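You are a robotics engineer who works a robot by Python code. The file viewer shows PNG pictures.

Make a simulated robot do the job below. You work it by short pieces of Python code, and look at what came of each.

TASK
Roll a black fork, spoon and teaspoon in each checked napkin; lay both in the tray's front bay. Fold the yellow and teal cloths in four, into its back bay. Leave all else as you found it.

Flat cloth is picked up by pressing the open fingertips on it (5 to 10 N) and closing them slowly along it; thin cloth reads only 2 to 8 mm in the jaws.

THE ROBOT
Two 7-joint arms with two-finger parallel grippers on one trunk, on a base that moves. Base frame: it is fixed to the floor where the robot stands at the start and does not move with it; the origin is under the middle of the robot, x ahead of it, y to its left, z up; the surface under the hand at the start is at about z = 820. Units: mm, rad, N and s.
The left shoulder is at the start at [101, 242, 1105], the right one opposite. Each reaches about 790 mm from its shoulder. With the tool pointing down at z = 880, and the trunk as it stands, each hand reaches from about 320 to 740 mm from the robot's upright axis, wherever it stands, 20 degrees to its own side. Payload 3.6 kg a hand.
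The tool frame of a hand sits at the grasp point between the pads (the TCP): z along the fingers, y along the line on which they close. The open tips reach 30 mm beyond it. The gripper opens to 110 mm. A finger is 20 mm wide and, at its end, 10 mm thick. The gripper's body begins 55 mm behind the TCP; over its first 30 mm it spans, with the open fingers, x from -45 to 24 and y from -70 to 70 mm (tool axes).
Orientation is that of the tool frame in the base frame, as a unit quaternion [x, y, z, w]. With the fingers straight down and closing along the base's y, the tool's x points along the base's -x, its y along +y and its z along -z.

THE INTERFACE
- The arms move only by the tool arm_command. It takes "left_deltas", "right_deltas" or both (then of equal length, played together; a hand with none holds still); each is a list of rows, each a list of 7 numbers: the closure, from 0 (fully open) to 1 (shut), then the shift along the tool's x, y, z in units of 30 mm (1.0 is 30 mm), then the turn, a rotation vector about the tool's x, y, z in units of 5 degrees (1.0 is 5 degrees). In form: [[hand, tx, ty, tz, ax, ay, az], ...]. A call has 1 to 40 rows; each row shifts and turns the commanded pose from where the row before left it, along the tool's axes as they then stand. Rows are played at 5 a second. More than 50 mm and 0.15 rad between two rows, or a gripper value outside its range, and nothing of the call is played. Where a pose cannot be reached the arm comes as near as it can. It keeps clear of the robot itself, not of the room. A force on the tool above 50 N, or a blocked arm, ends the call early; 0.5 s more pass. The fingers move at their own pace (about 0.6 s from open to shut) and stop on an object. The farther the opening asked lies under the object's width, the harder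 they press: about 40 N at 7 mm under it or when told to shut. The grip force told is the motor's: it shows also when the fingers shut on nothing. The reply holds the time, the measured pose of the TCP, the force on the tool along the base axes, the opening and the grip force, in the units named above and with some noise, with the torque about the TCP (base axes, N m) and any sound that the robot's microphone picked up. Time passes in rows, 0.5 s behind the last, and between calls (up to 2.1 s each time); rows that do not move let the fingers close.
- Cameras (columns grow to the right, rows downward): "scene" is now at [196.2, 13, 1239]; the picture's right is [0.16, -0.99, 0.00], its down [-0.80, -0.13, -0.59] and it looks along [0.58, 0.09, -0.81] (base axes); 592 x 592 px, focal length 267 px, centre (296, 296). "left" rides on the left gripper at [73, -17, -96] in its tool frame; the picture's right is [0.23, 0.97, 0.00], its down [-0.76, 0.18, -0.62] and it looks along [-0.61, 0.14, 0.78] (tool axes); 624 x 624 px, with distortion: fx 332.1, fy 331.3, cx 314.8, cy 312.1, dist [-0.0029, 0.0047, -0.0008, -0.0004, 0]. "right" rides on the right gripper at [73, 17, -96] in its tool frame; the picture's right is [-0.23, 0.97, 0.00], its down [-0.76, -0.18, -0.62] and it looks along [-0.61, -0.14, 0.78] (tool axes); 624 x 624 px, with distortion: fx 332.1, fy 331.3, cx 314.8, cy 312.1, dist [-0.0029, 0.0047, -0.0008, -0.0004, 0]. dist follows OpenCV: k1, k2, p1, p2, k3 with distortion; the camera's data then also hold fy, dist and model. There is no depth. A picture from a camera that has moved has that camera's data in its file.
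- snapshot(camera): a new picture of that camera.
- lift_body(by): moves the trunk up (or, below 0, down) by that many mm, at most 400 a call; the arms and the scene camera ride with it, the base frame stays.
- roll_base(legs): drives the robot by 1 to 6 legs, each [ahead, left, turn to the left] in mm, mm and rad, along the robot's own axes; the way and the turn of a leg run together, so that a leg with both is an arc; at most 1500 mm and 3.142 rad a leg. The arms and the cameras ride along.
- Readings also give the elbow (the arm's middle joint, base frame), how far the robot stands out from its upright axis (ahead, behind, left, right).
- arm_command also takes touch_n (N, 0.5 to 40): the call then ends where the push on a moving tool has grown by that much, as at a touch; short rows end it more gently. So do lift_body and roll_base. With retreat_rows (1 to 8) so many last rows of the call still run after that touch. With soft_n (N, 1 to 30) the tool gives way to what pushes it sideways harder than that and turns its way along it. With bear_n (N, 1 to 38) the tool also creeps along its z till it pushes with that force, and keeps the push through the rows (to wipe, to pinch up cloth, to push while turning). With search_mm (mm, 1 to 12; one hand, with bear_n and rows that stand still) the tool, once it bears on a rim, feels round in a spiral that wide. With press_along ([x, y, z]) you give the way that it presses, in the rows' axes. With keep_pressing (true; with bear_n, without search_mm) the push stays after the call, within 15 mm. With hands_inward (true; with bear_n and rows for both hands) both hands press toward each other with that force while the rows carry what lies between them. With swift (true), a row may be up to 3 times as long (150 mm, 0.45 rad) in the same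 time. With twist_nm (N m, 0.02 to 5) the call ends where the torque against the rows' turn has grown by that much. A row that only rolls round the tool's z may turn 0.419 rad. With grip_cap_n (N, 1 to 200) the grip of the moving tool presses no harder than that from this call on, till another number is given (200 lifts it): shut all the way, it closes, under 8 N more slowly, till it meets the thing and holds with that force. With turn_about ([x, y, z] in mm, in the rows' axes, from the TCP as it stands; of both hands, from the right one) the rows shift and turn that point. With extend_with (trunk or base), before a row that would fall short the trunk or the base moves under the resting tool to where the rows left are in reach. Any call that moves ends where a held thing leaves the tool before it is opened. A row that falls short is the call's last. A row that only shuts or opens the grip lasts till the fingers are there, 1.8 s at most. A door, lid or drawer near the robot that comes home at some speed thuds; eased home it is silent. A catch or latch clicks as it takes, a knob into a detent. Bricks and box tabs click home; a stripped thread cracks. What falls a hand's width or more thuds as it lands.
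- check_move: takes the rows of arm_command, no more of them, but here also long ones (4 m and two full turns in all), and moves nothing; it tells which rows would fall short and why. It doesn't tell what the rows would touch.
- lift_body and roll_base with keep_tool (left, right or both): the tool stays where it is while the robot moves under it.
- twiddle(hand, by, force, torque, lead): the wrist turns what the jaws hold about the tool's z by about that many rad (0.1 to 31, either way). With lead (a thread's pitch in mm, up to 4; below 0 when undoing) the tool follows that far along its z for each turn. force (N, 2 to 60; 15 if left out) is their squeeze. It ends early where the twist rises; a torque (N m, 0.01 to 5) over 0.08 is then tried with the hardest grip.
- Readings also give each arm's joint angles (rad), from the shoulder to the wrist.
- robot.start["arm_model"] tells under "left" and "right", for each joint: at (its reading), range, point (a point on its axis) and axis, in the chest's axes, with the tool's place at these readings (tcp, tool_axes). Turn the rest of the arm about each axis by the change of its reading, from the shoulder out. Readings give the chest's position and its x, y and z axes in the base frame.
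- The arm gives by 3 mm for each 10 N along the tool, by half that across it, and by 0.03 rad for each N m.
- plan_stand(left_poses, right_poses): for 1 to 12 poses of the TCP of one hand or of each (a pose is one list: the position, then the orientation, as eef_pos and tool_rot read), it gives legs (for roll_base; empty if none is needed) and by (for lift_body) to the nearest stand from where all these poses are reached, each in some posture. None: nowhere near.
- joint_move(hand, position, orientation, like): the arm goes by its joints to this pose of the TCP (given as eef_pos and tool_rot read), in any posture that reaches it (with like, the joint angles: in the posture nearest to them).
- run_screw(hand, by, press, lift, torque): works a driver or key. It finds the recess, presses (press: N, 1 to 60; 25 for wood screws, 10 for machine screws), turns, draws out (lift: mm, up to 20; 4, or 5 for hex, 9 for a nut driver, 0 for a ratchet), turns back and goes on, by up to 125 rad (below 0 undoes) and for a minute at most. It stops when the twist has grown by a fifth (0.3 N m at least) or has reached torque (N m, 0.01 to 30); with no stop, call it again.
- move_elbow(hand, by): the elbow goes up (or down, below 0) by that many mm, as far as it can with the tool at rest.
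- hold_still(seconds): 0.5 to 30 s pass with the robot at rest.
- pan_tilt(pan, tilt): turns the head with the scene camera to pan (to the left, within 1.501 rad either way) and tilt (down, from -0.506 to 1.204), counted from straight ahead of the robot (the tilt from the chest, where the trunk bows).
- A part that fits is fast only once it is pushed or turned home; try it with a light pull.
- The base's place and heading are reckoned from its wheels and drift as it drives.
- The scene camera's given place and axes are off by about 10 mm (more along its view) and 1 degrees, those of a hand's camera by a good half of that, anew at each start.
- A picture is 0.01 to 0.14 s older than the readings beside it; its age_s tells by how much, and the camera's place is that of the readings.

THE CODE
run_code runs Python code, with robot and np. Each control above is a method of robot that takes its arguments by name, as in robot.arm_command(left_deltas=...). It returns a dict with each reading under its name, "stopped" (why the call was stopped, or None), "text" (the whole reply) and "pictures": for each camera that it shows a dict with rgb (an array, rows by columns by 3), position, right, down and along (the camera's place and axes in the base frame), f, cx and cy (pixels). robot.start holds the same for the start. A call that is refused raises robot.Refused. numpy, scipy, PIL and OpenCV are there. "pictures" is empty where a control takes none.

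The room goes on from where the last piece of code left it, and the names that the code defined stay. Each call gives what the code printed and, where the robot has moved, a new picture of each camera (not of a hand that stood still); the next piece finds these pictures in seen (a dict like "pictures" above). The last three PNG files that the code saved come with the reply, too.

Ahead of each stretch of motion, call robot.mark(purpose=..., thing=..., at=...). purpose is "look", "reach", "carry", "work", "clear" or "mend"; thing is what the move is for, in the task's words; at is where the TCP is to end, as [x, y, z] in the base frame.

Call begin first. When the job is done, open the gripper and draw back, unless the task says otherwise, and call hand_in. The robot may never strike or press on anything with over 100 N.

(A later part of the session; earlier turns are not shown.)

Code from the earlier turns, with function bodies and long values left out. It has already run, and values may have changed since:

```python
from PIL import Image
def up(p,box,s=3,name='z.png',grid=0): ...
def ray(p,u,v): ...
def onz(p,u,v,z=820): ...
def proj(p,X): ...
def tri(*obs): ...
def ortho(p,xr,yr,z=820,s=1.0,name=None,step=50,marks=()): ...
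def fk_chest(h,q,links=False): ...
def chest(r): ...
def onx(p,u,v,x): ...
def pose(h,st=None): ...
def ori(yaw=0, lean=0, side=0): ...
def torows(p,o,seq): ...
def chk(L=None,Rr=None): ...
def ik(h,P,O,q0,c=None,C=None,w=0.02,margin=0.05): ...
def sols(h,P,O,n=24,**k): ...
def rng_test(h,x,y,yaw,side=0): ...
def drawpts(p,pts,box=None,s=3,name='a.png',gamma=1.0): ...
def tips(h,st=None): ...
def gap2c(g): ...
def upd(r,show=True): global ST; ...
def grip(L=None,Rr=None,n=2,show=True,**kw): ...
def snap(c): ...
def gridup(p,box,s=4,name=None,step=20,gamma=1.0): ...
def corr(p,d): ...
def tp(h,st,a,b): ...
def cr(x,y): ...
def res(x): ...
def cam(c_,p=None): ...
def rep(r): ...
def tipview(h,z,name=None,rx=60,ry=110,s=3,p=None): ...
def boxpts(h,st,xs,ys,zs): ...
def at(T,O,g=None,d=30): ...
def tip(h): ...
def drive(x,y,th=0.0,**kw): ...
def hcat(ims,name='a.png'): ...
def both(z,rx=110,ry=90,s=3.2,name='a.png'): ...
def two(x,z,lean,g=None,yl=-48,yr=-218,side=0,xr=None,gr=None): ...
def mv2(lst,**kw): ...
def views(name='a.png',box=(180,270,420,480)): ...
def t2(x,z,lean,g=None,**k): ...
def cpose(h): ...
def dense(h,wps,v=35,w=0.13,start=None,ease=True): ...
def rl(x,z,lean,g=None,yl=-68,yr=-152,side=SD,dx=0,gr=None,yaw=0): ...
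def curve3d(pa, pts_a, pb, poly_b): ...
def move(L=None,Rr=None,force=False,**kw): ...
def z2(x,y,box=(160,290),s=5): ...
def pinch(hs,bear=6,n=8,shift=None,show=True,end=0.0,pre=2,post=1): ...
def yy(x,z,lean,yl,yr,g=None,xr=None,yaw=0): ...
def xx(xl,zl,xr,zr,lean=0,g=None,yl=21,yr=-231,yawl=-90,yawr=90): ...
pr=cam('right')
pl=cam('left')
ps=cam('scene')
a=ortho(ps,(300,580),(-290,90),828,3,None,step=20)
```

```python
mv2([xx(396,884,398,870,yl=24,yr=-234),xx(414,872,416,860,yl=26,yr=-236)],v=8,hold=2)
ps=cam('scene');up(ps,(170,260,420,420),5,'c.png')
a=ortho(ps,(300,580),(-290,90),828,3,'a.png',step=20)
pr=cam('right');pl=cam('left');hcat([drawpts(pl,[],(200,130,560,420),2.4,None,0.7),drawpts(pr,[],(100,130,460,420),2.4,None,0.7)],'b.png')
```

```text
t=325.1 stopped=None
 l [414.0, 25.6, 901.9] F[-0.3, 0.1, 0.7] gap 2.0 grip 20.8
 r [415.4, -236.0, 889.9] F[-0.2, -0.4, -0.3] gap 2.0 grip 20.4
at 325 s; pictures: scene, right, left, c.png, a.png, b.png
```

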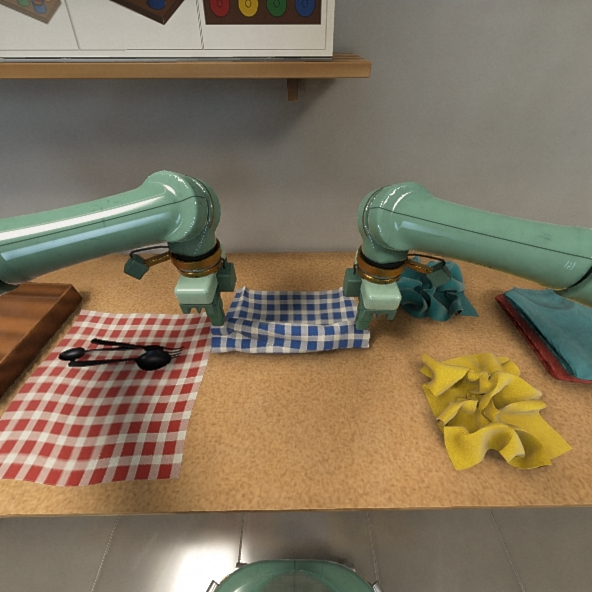

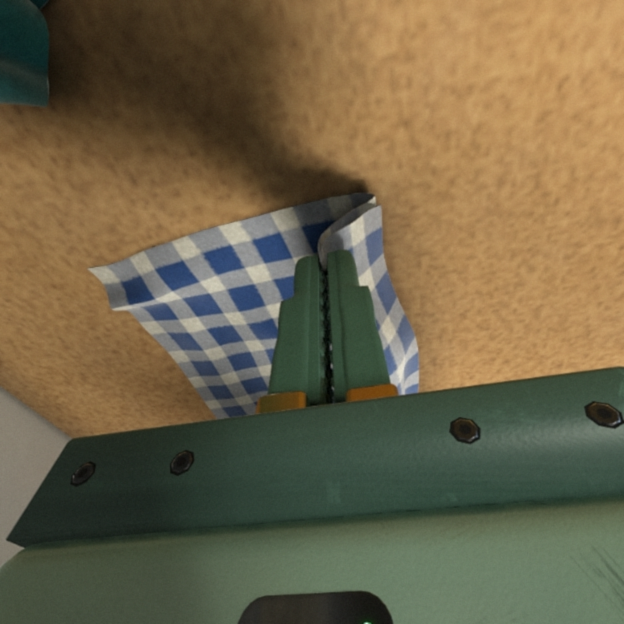

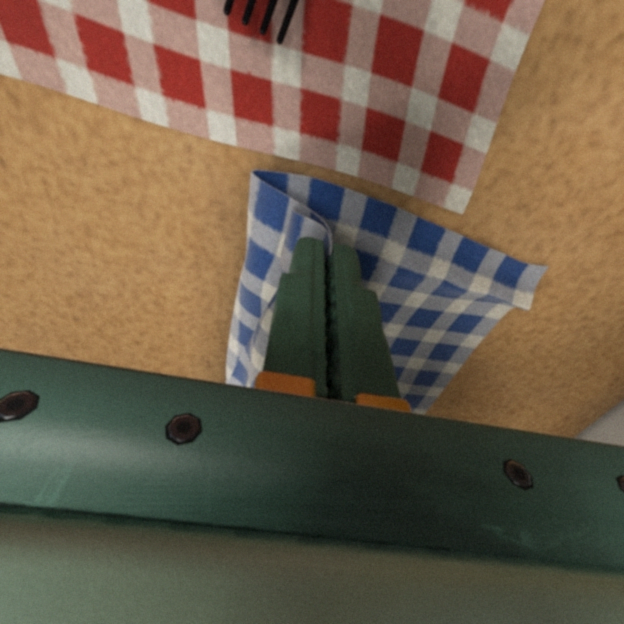

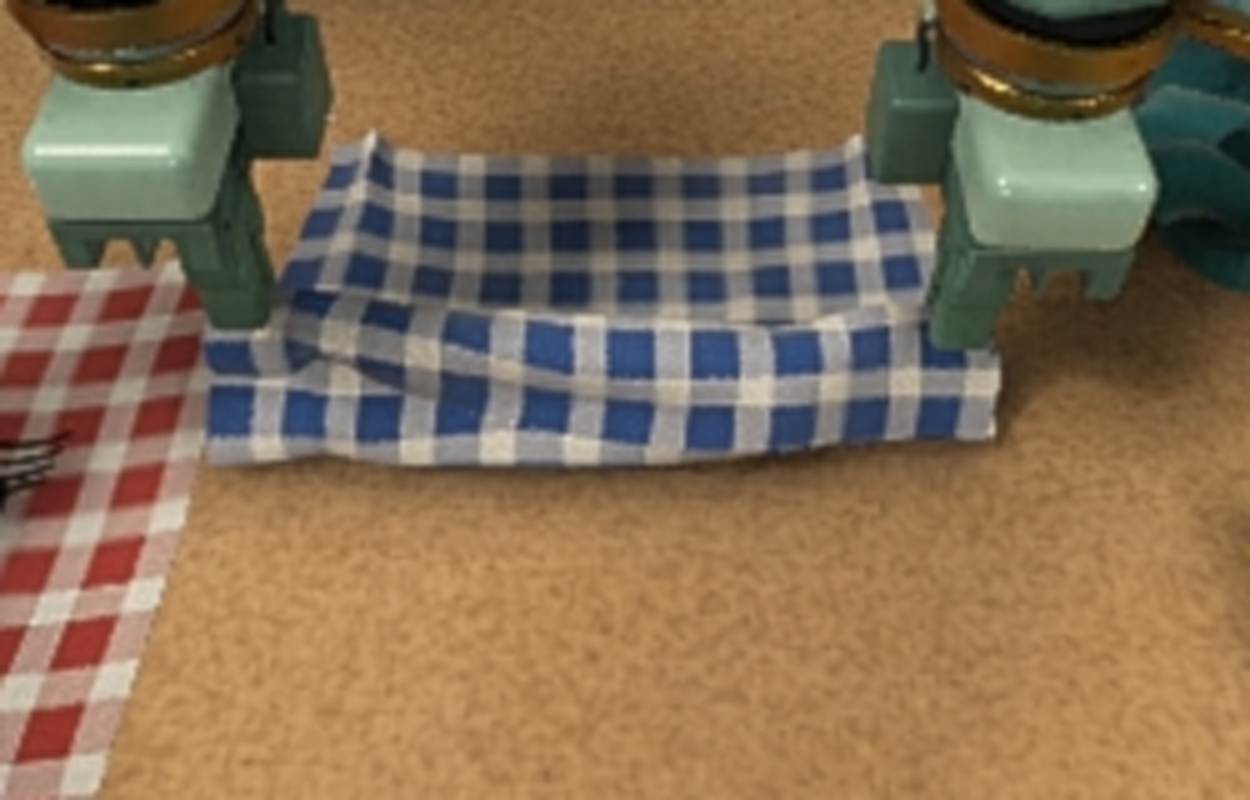

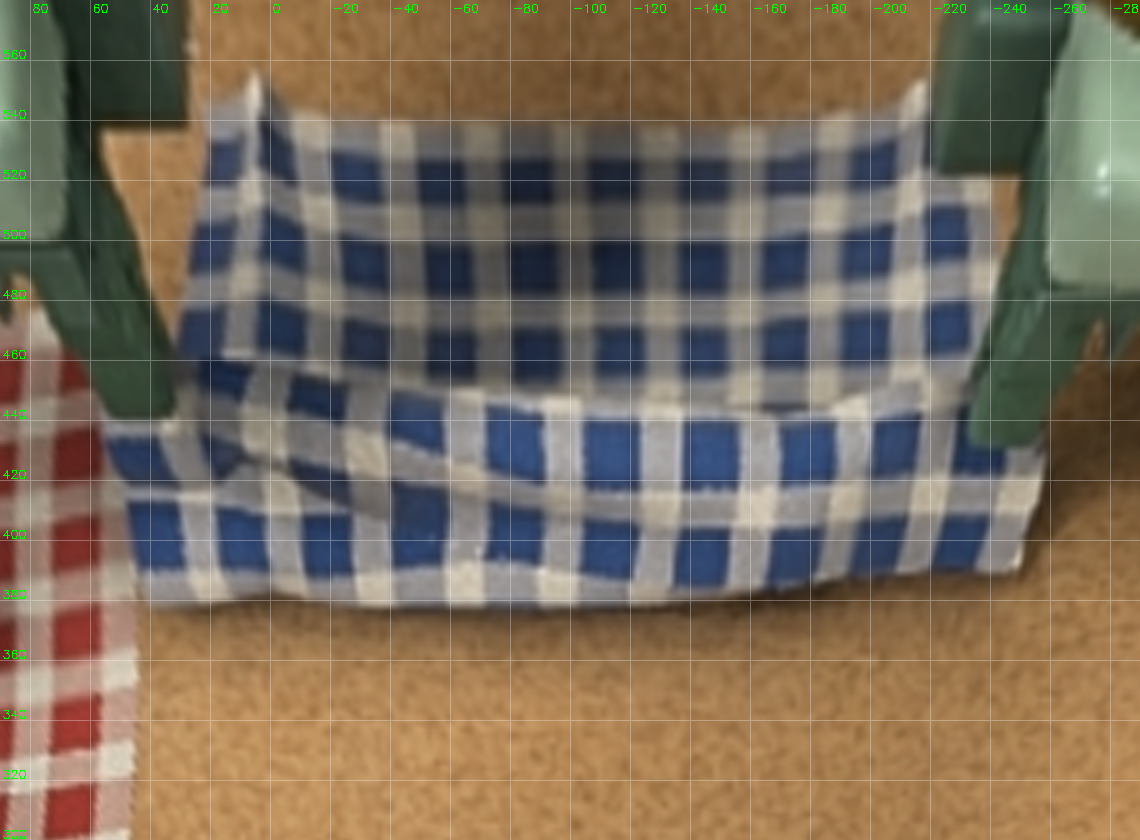

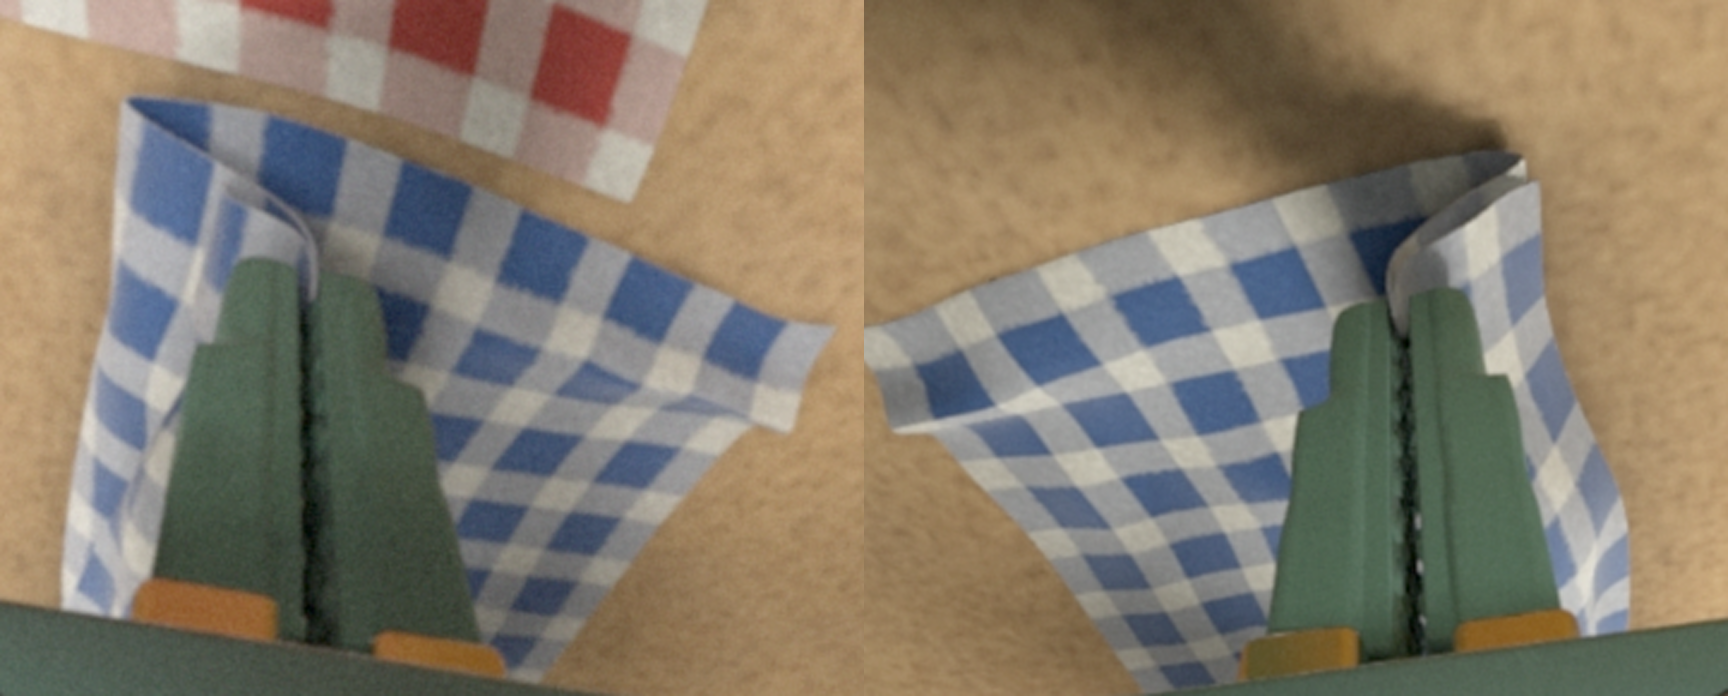

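```python
mv2([xx(426,852,422,846,-8,yl=26,yr=-236),xx(431,831,425,831,-15,yl=26,yr=-236)],v=12,show=False)
robot.mark(purpose='clear',thing='blue checked napkin',at=[460,-105,890])
grip(14,14,n=3,show=False)
mv2([xx(446,829,442,829,-12,14,yl=26,yr=-236),xx(458,845,456,845,-6,22,yl=24,yr=-234)],v=14,show=False)
robot.mark(purpose='reach',thing='blue checked napkin',at=[525,-105,895])
L=[at([480,18,872],ori(-60,0),30),at([524,3,866],ori(0,4),36)]
Rr=[at([480,-228,872],ori(60,0),30),at([524,-213,866],ori(0,4),36)]
move(L,Rr,v=24,w=0.14,hold=1)
ps=cam('scene');up(ps,(170,260,420,420),5,'c.png')
a=ortho(ps,(300,580),(-290,90),828,3,'a.png',step=20)
both(821,rx=150,ry=70,s=3.6,name='b.png')
```

```text
t=331.6 stopped=None
 l [521.5, 3.4, 895.5] F[-0.3, 0.2, 0.7] gap 36.5 grip 0.1
 r [520.7, -211.7, 896.3] F[0.3, -0.3, -0.5] gap 35.1 grip 0.0
at 332 s; pictures: scene, right, left, c.png, a.png, b.png
```

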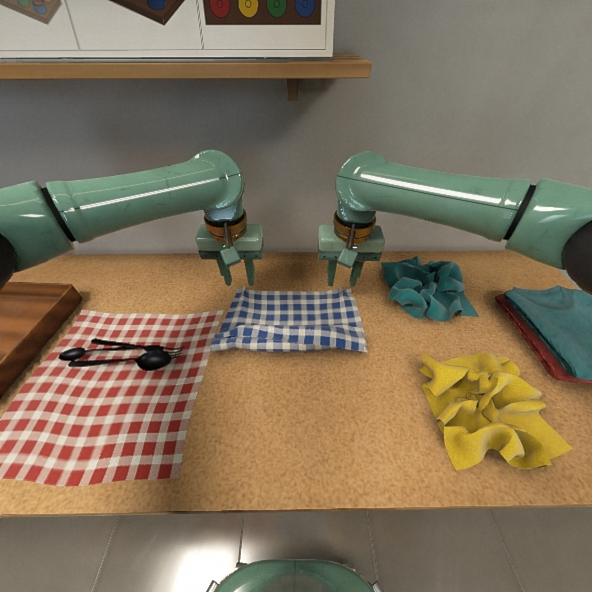

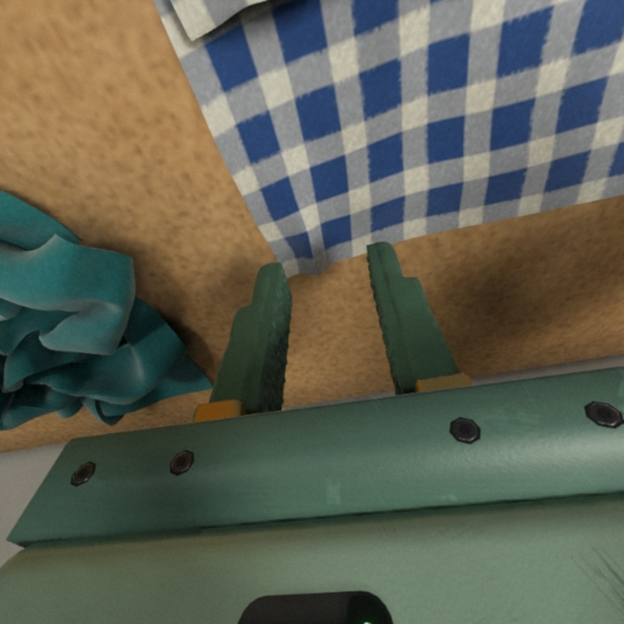

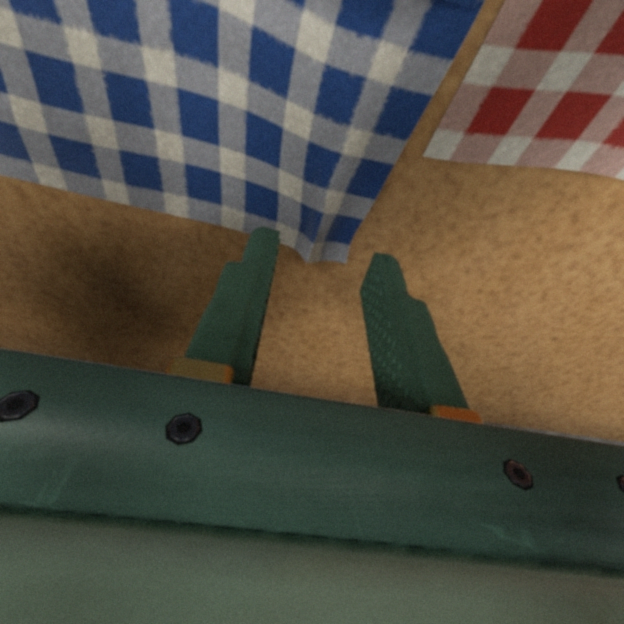

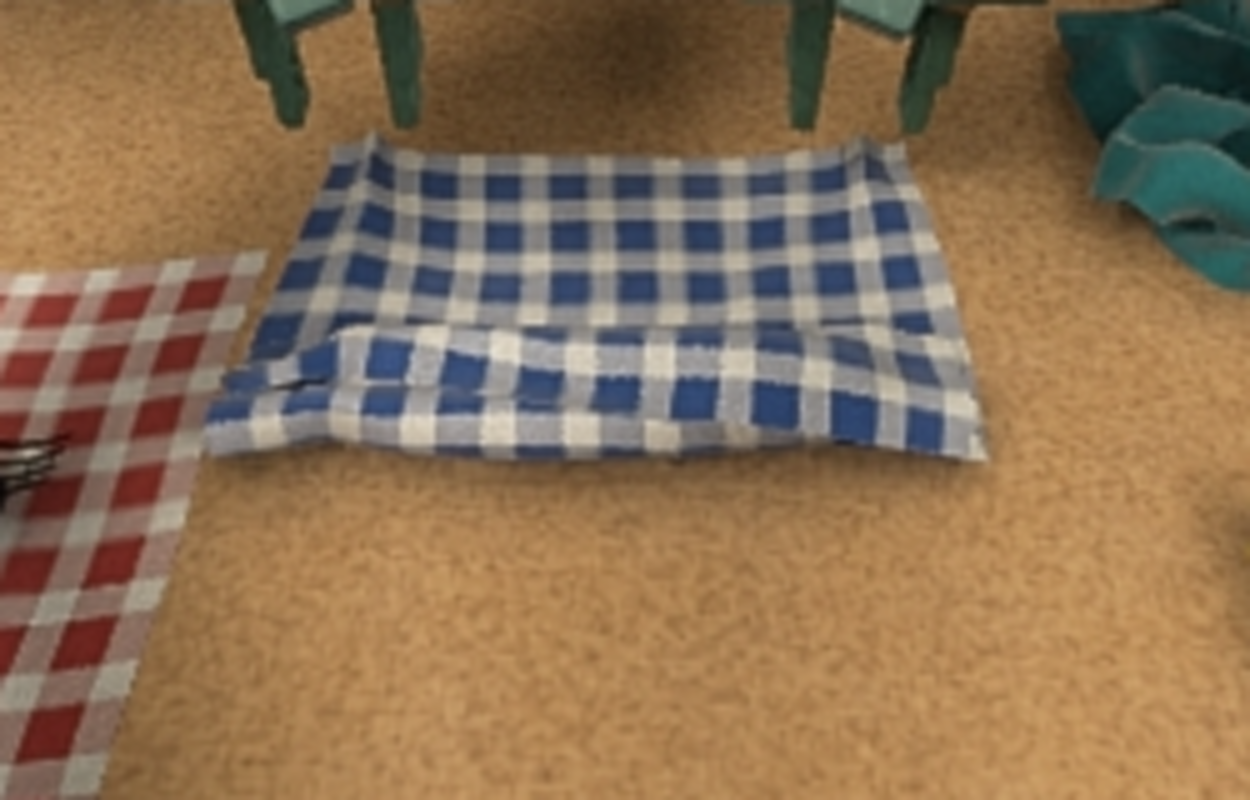

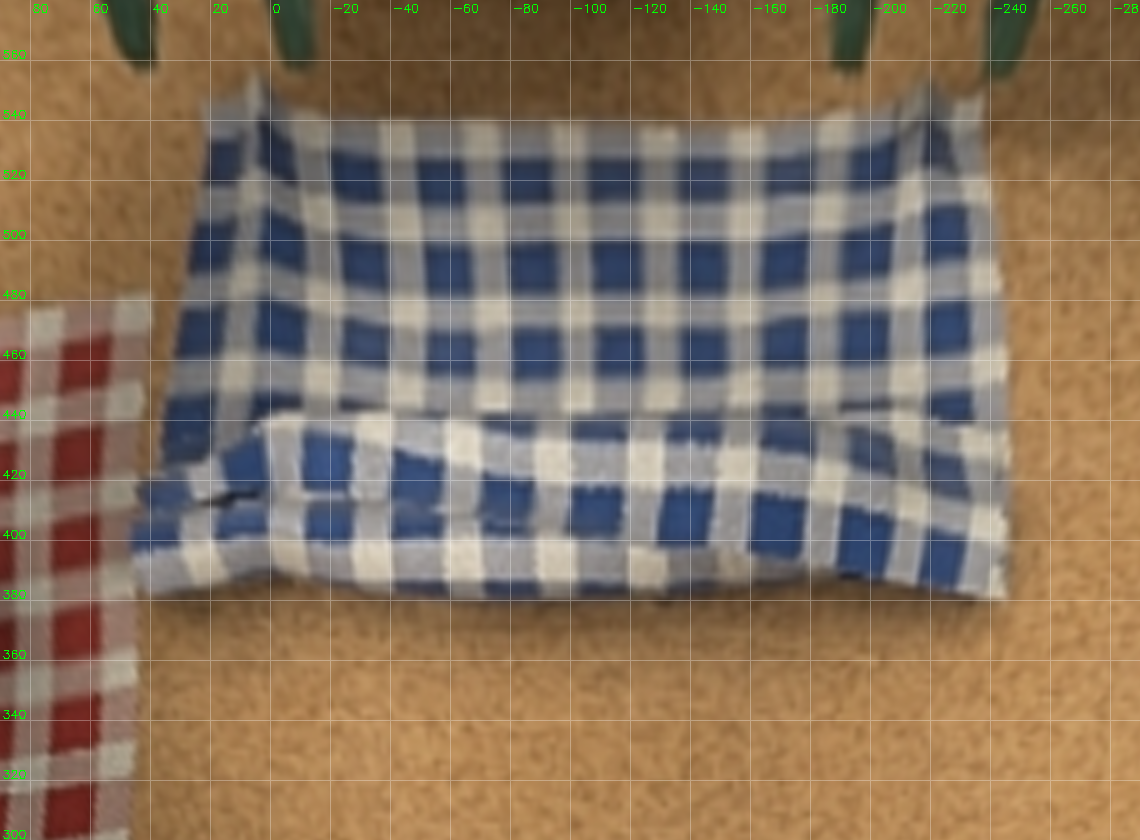

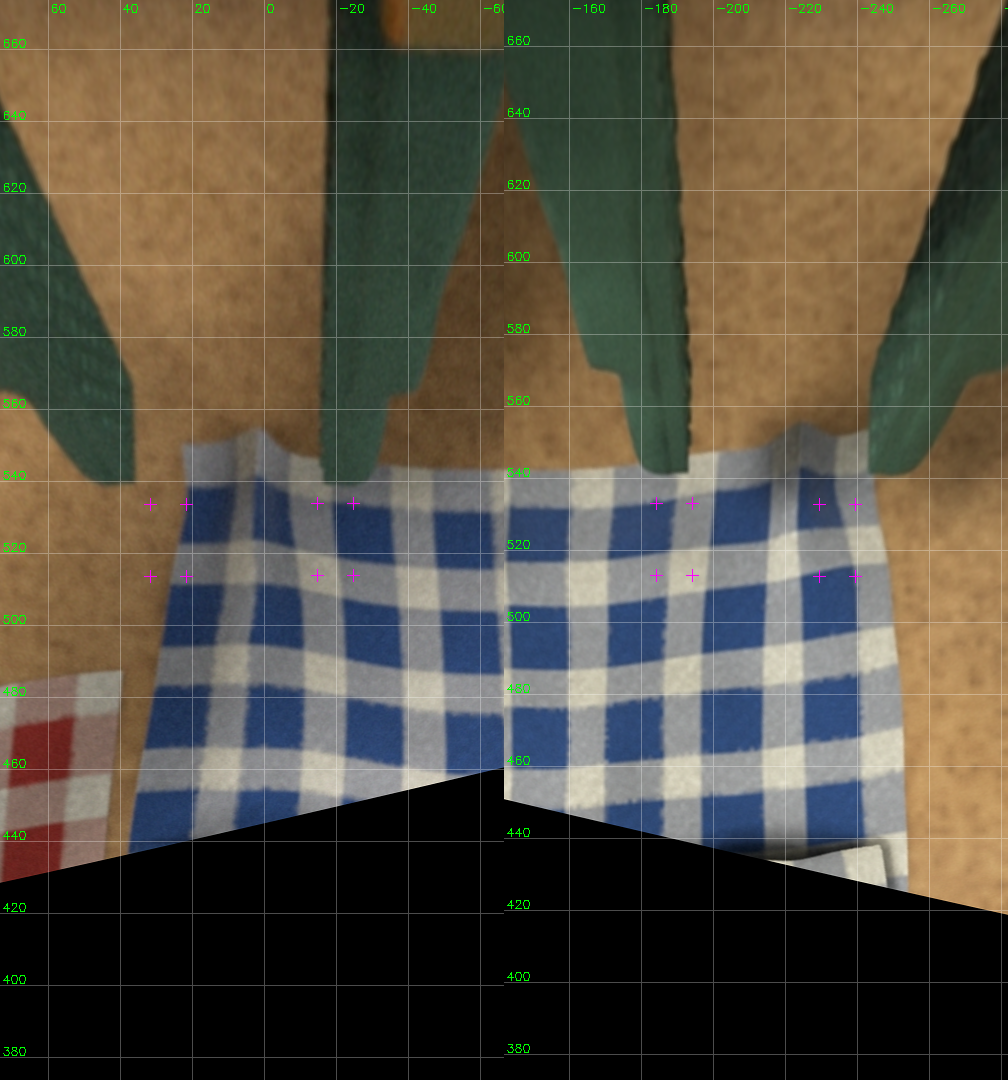

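```python
move([at([534,3,845],ori(0,2),30),at([536,2,823.5],ori(0,1),30)],[at([535,-222,845],ori(0,2),30),at([537,-223,823.5],ori(0,1),30)],v=16,hold=1)
robot.mark(purpose='work',thing='blue checked napkin',at=[536,-110,850])
pinch(['left','right'],6,7,{'left':[0,-8,0],'right':[0,8,0]},pre=3,post=3)
both(821,rx=80,ry=70,s=4,name='b.png')
```

```text
t=332.9 stopped=None
 l [535.1, 1.3, 854.5] F[0.0, 0.2, 0.7] gap 30.4 grip 0.1
 r [536.9, -223.3, 853.4] F[0.1, -0.5, -0.2] gap 30.2 grip 0.0
t=335.8 stopped=None
 l [535.1, -6.0, 847.7] F[0.1, 1.7, 5.1] gap 2.0 grip 20.2
 r [536.5, -216.9, 849.9] F[-0.9, -3.0, 6.3] gap 2.0 grip 20.9
at 336 s; pictures: scene, right, left, b.png
```

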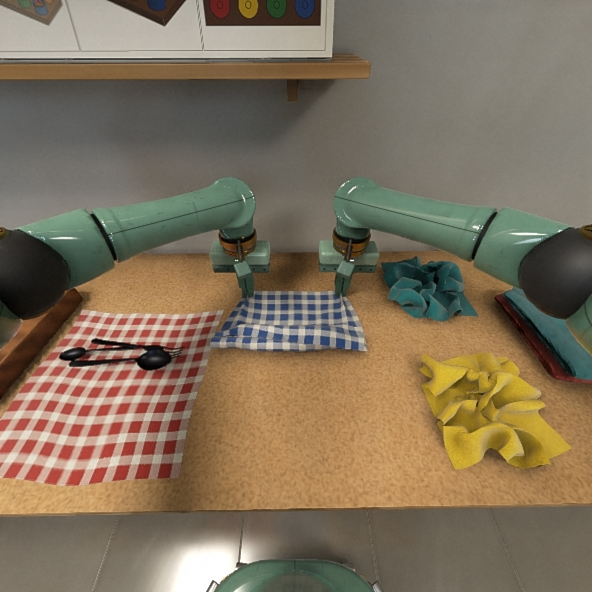

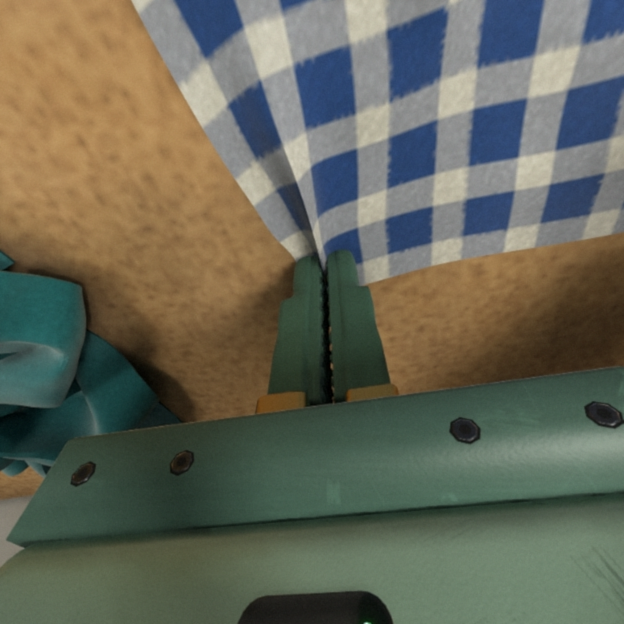

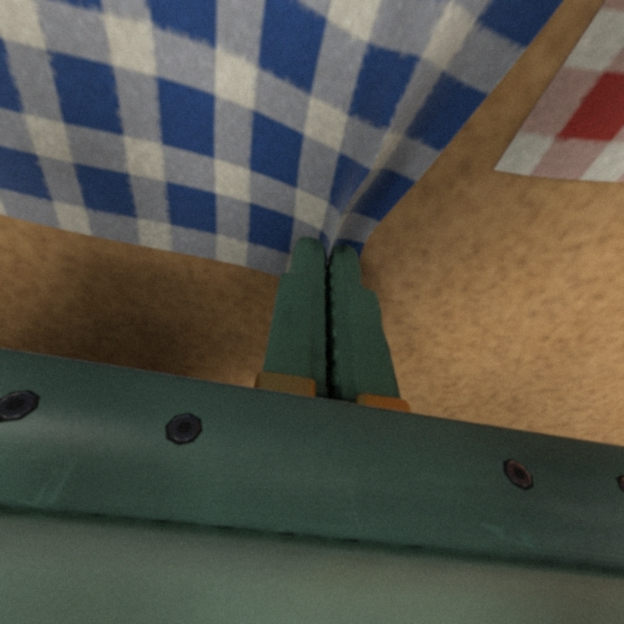

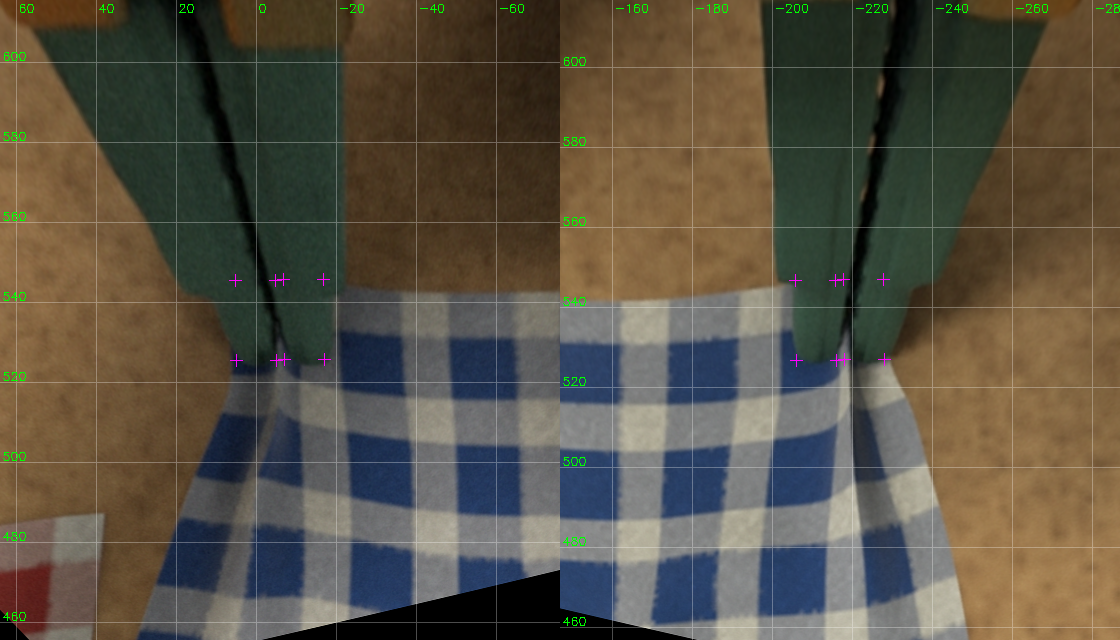

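```python
robot.mark(purpose='work',thing='blue checked napkin',at=[425,-108,950])
mv2([yy(524,845,4,-4,-217),yy(490,882,10,-1,-217),yy(455,908,16,0,-216),yy(432,920,20,0,-216)],v=16,hold=2)
ps=cam('scene');up(ps,(170,240,420,420),5,'c.png')
pr=cam('right');pl=cam('left');hcat([drawpts(pl,[],(0,0,500,400),1.7,None,0.7),drawpts(pr,[],(124,0,624,400),1.7,None,0.7)],'b.png')
```

```text
t=338.3 stopped=None
 l [421.3, 0.6, 947.3] F[0.2, -2.8, 0.5] gap 2.0 grip 21.0
 r [422.0, -214.9, 947.1] F[1.1, 2.7, -0.4] gap 2.0 grip 20.2
at 339 s; pictures: scene, right, left, c.png, b.png
```

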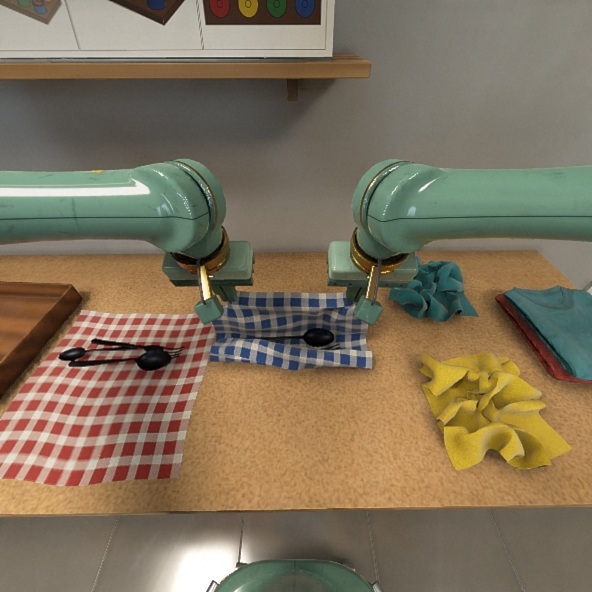

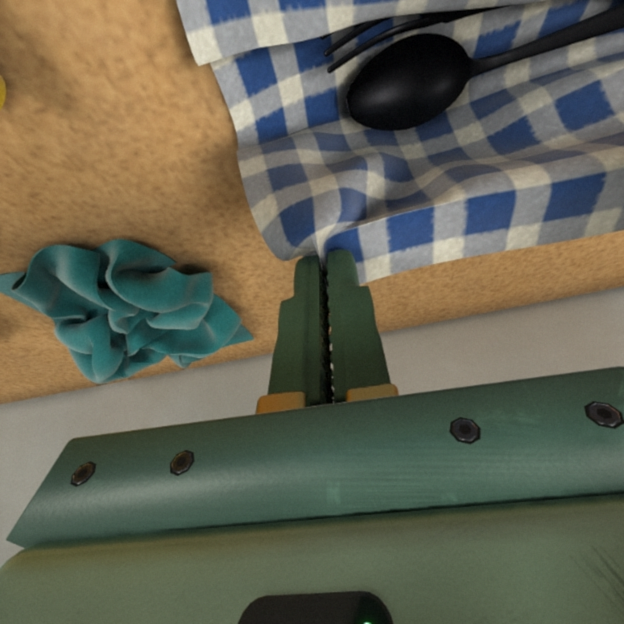

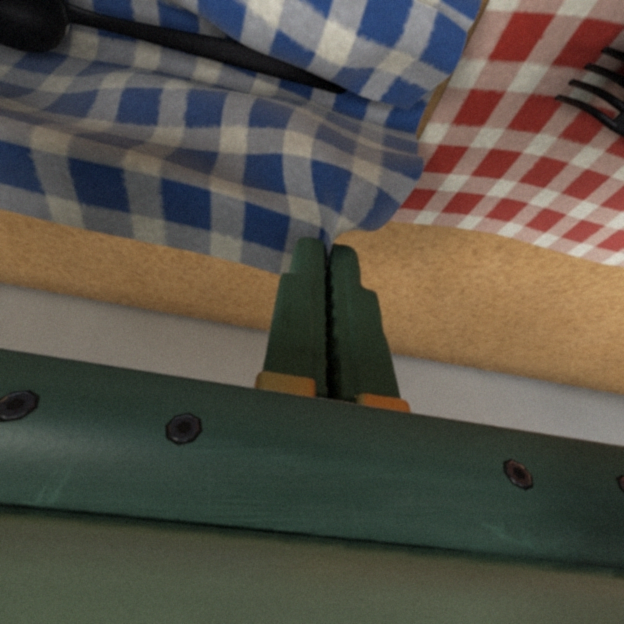

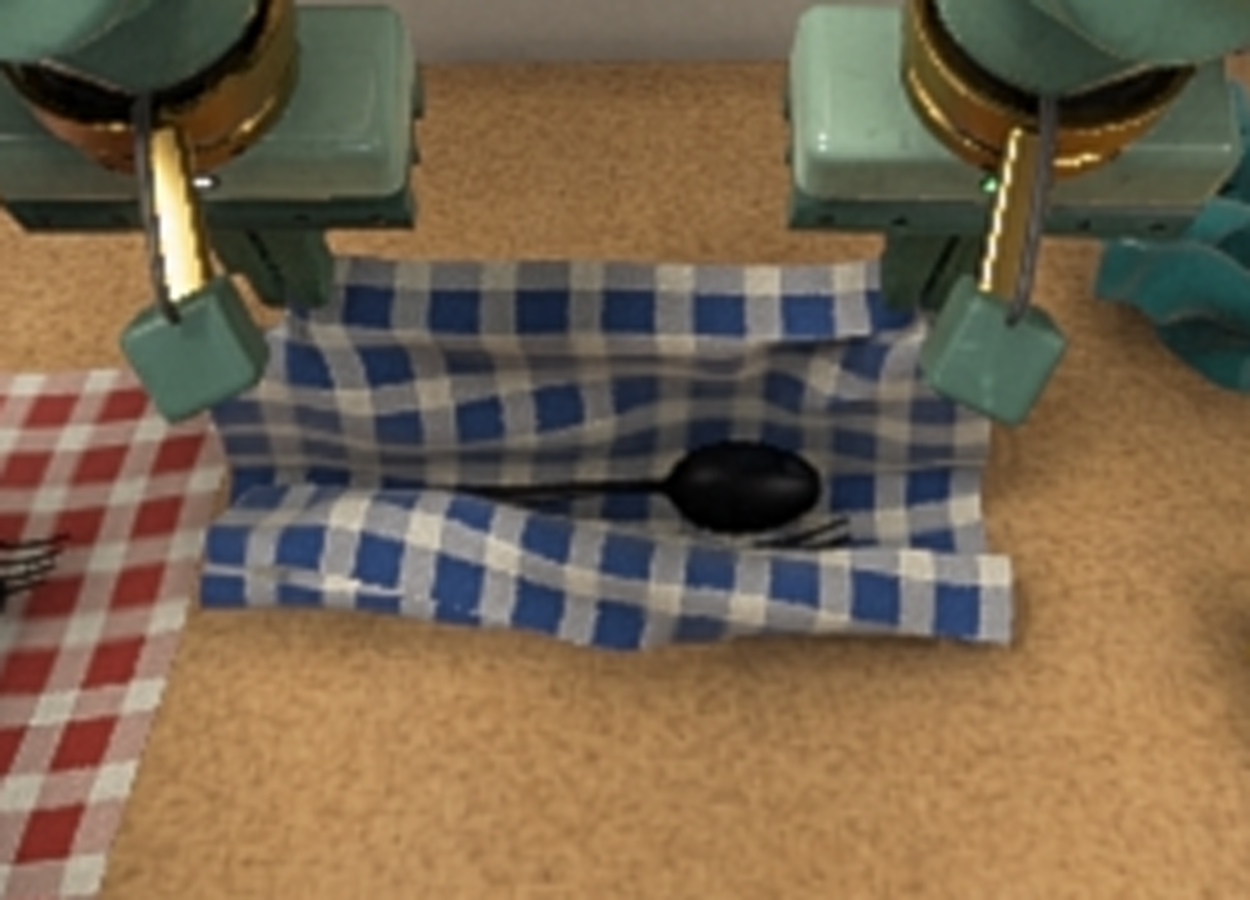

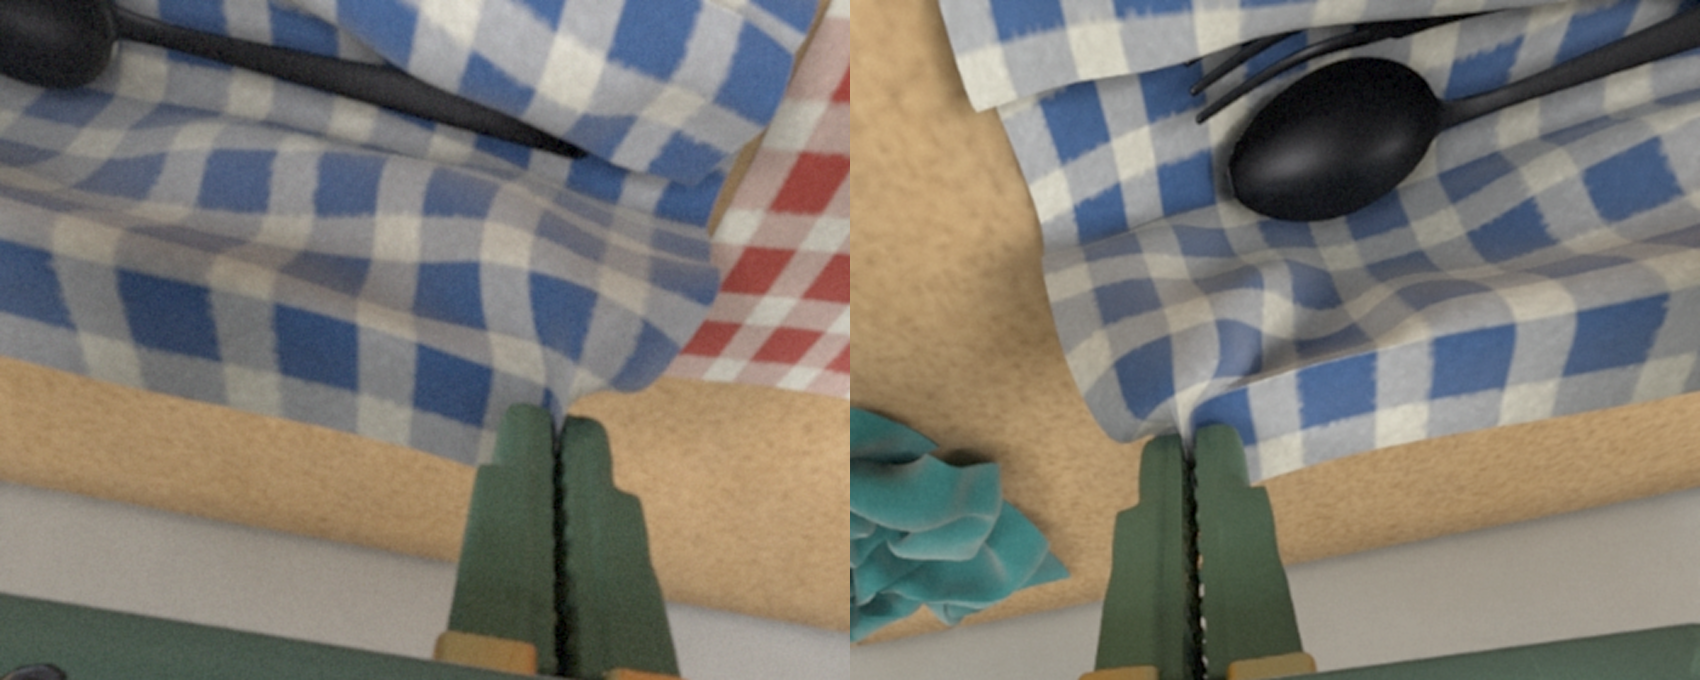

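```python
robot.mark(purpose='mend',thing='blue checked napkin',at=[382,-108,992])
mv2([yy(412,942,20,-1,-214),yy(390,965,20,-1,-214)],v=9,hold=3)
ps=cam('scene');up(ps,(170,240,420,440),5,'c.png')
a=ortho(ps,(240,480),(-290,90),825,3,'a.png',step=20)
pr=cam('right');pl=cam('left');hcat([drawpts(pl,[],(0,0,500,400),1.7,None,0.7),drawpts(pr,[],(124,0,624,400),1.7,None,0.7)],'b.png')
```

```text
t=340.7 stopped=None
 l [380.6, -1.0, 993.1] F[0.0, -0.8, 0.2] gap 2.0 grip 20.9
 r [379.6, -214.0, 992.5] F[1.0, 0.7, -0.7] gap 2.0 grip 20.8
at 341 s; pictures: scene, right, left, c.png, a.png, b.png
```

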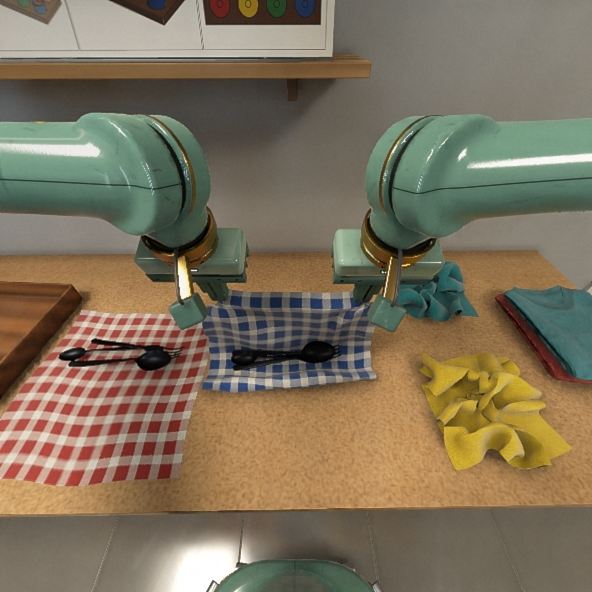

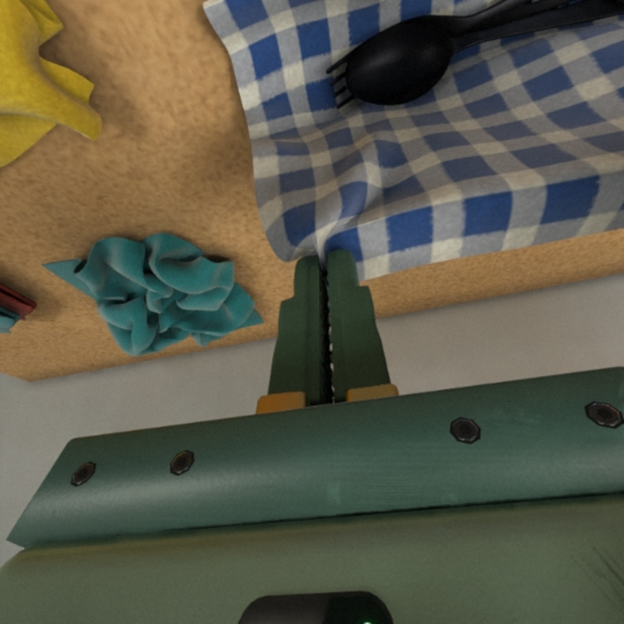

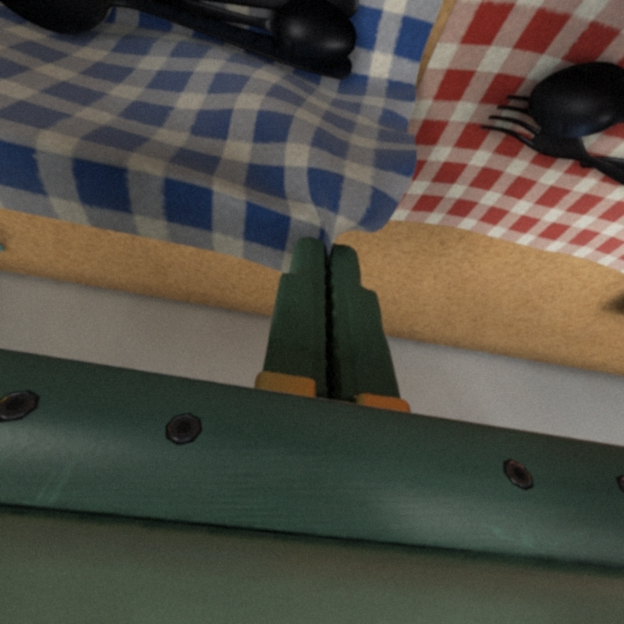

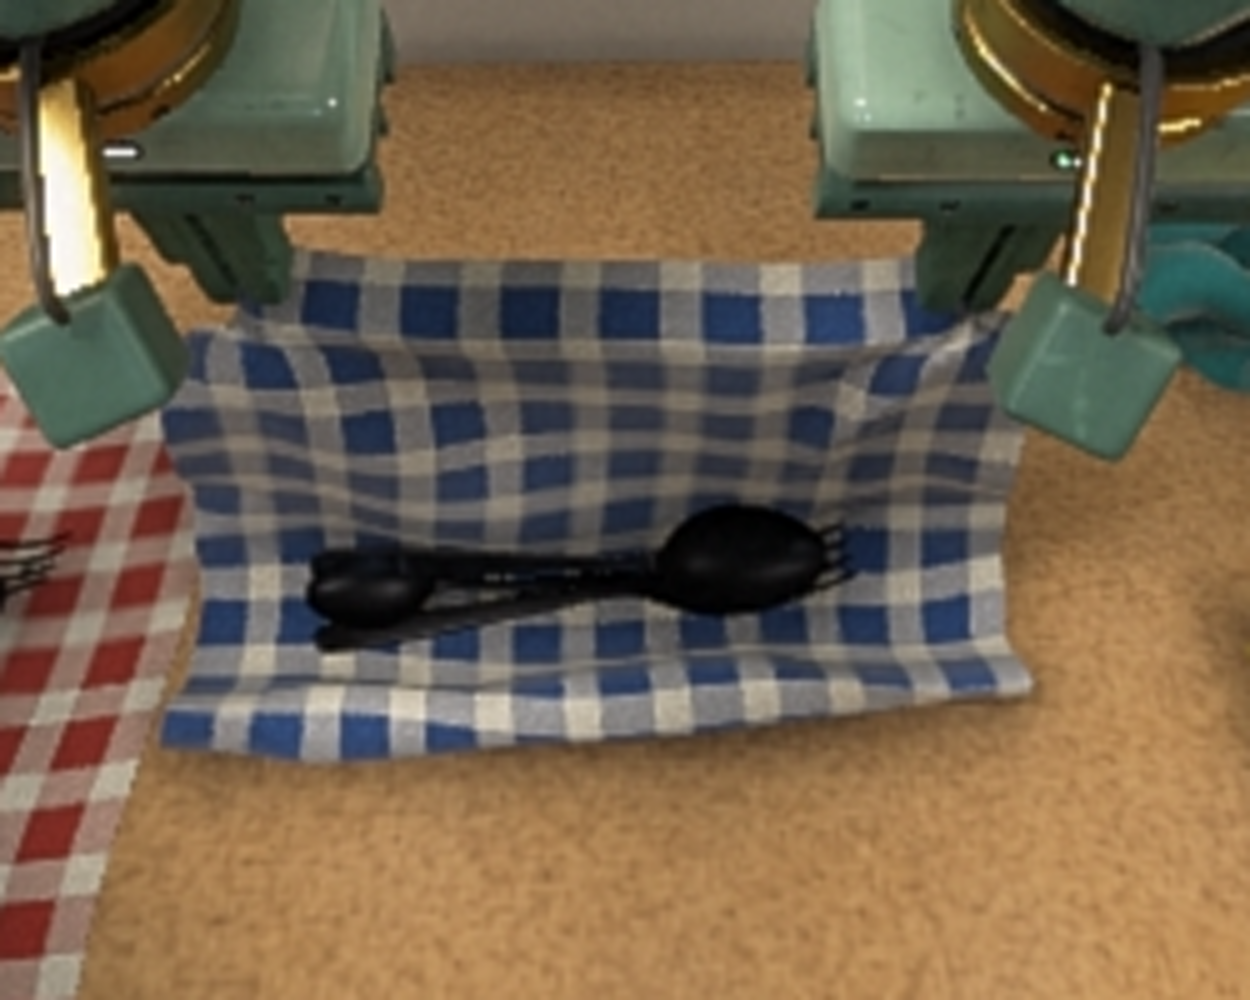

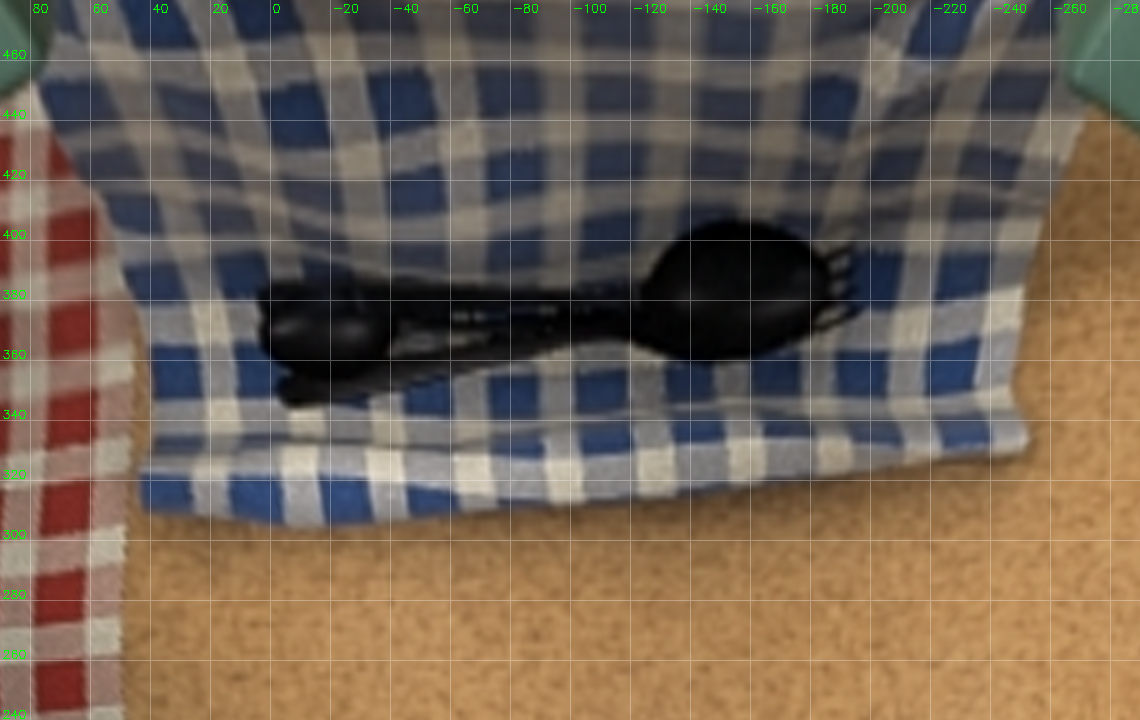

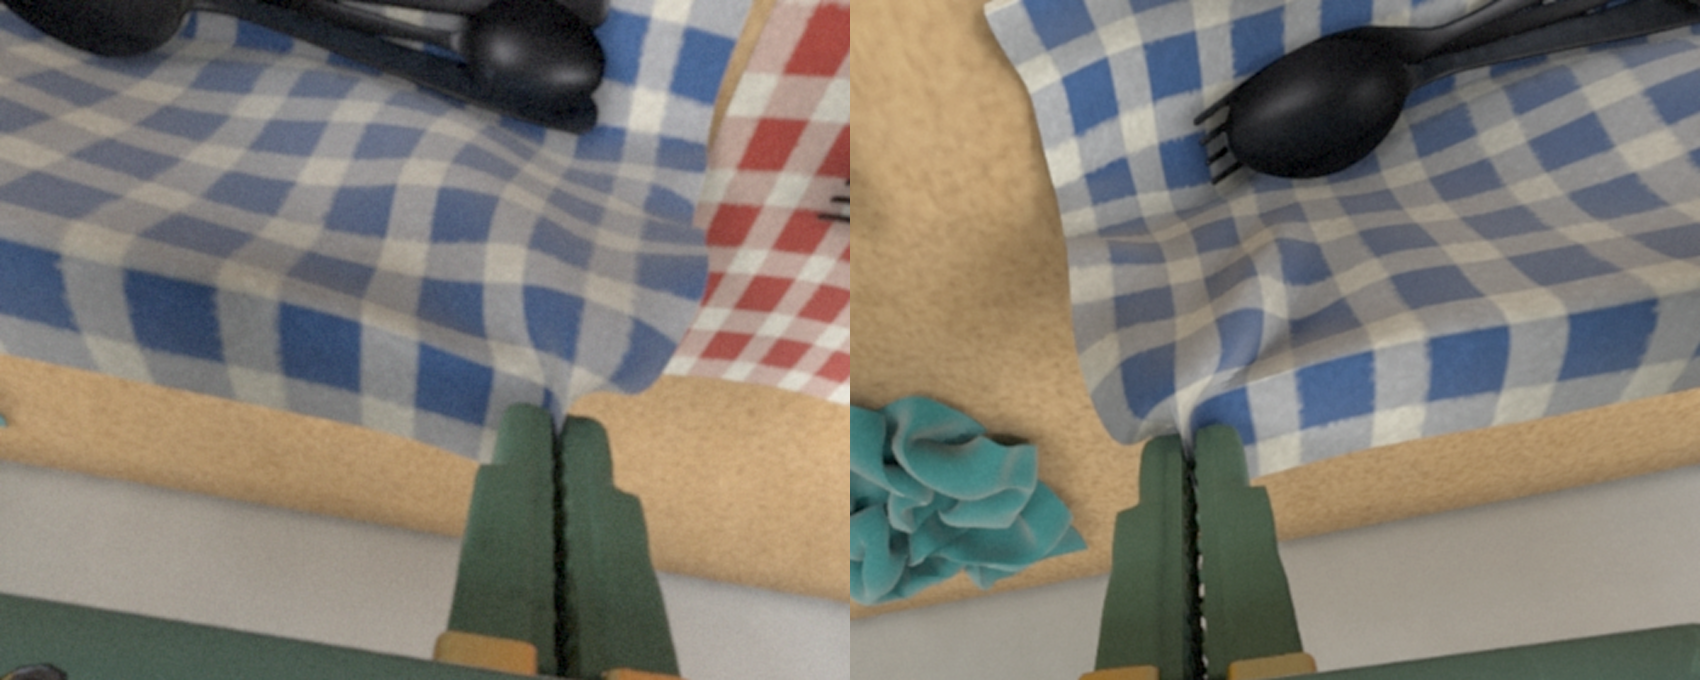

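```python
robot.mark(purpose='mend',thing='blue checked napkin',at=[600,-108,862])
mv2([yy(425,925,18,-2,-214),yy(480,872,14,-2,-214),yy(522,840,12,-2,-214),yy(540,834,12,-2,-214)],v=20,show=False)
drive(-25,-110,0.0)
ps=cam('scene');up(ps,(170,260,420,460),5,'c.png')
a=ortho(ps,(280,660),(-290,90),822,2.6,'a.png',step=20)
```

```text
t=345.3 stopped=None
 l [597.0, 2.9, 863.4] F[-0.3, -0.8, 0.5] gap 2.0 grip 21.1
 r [598.9, -210.2, 864.7] F[0.5, 0.5, -0.2] gap 2.0 grip 21.1
[-30.6, -105.6, 0.006]
at 345 s; pictures: scene, right, left, c.png, a.png
```

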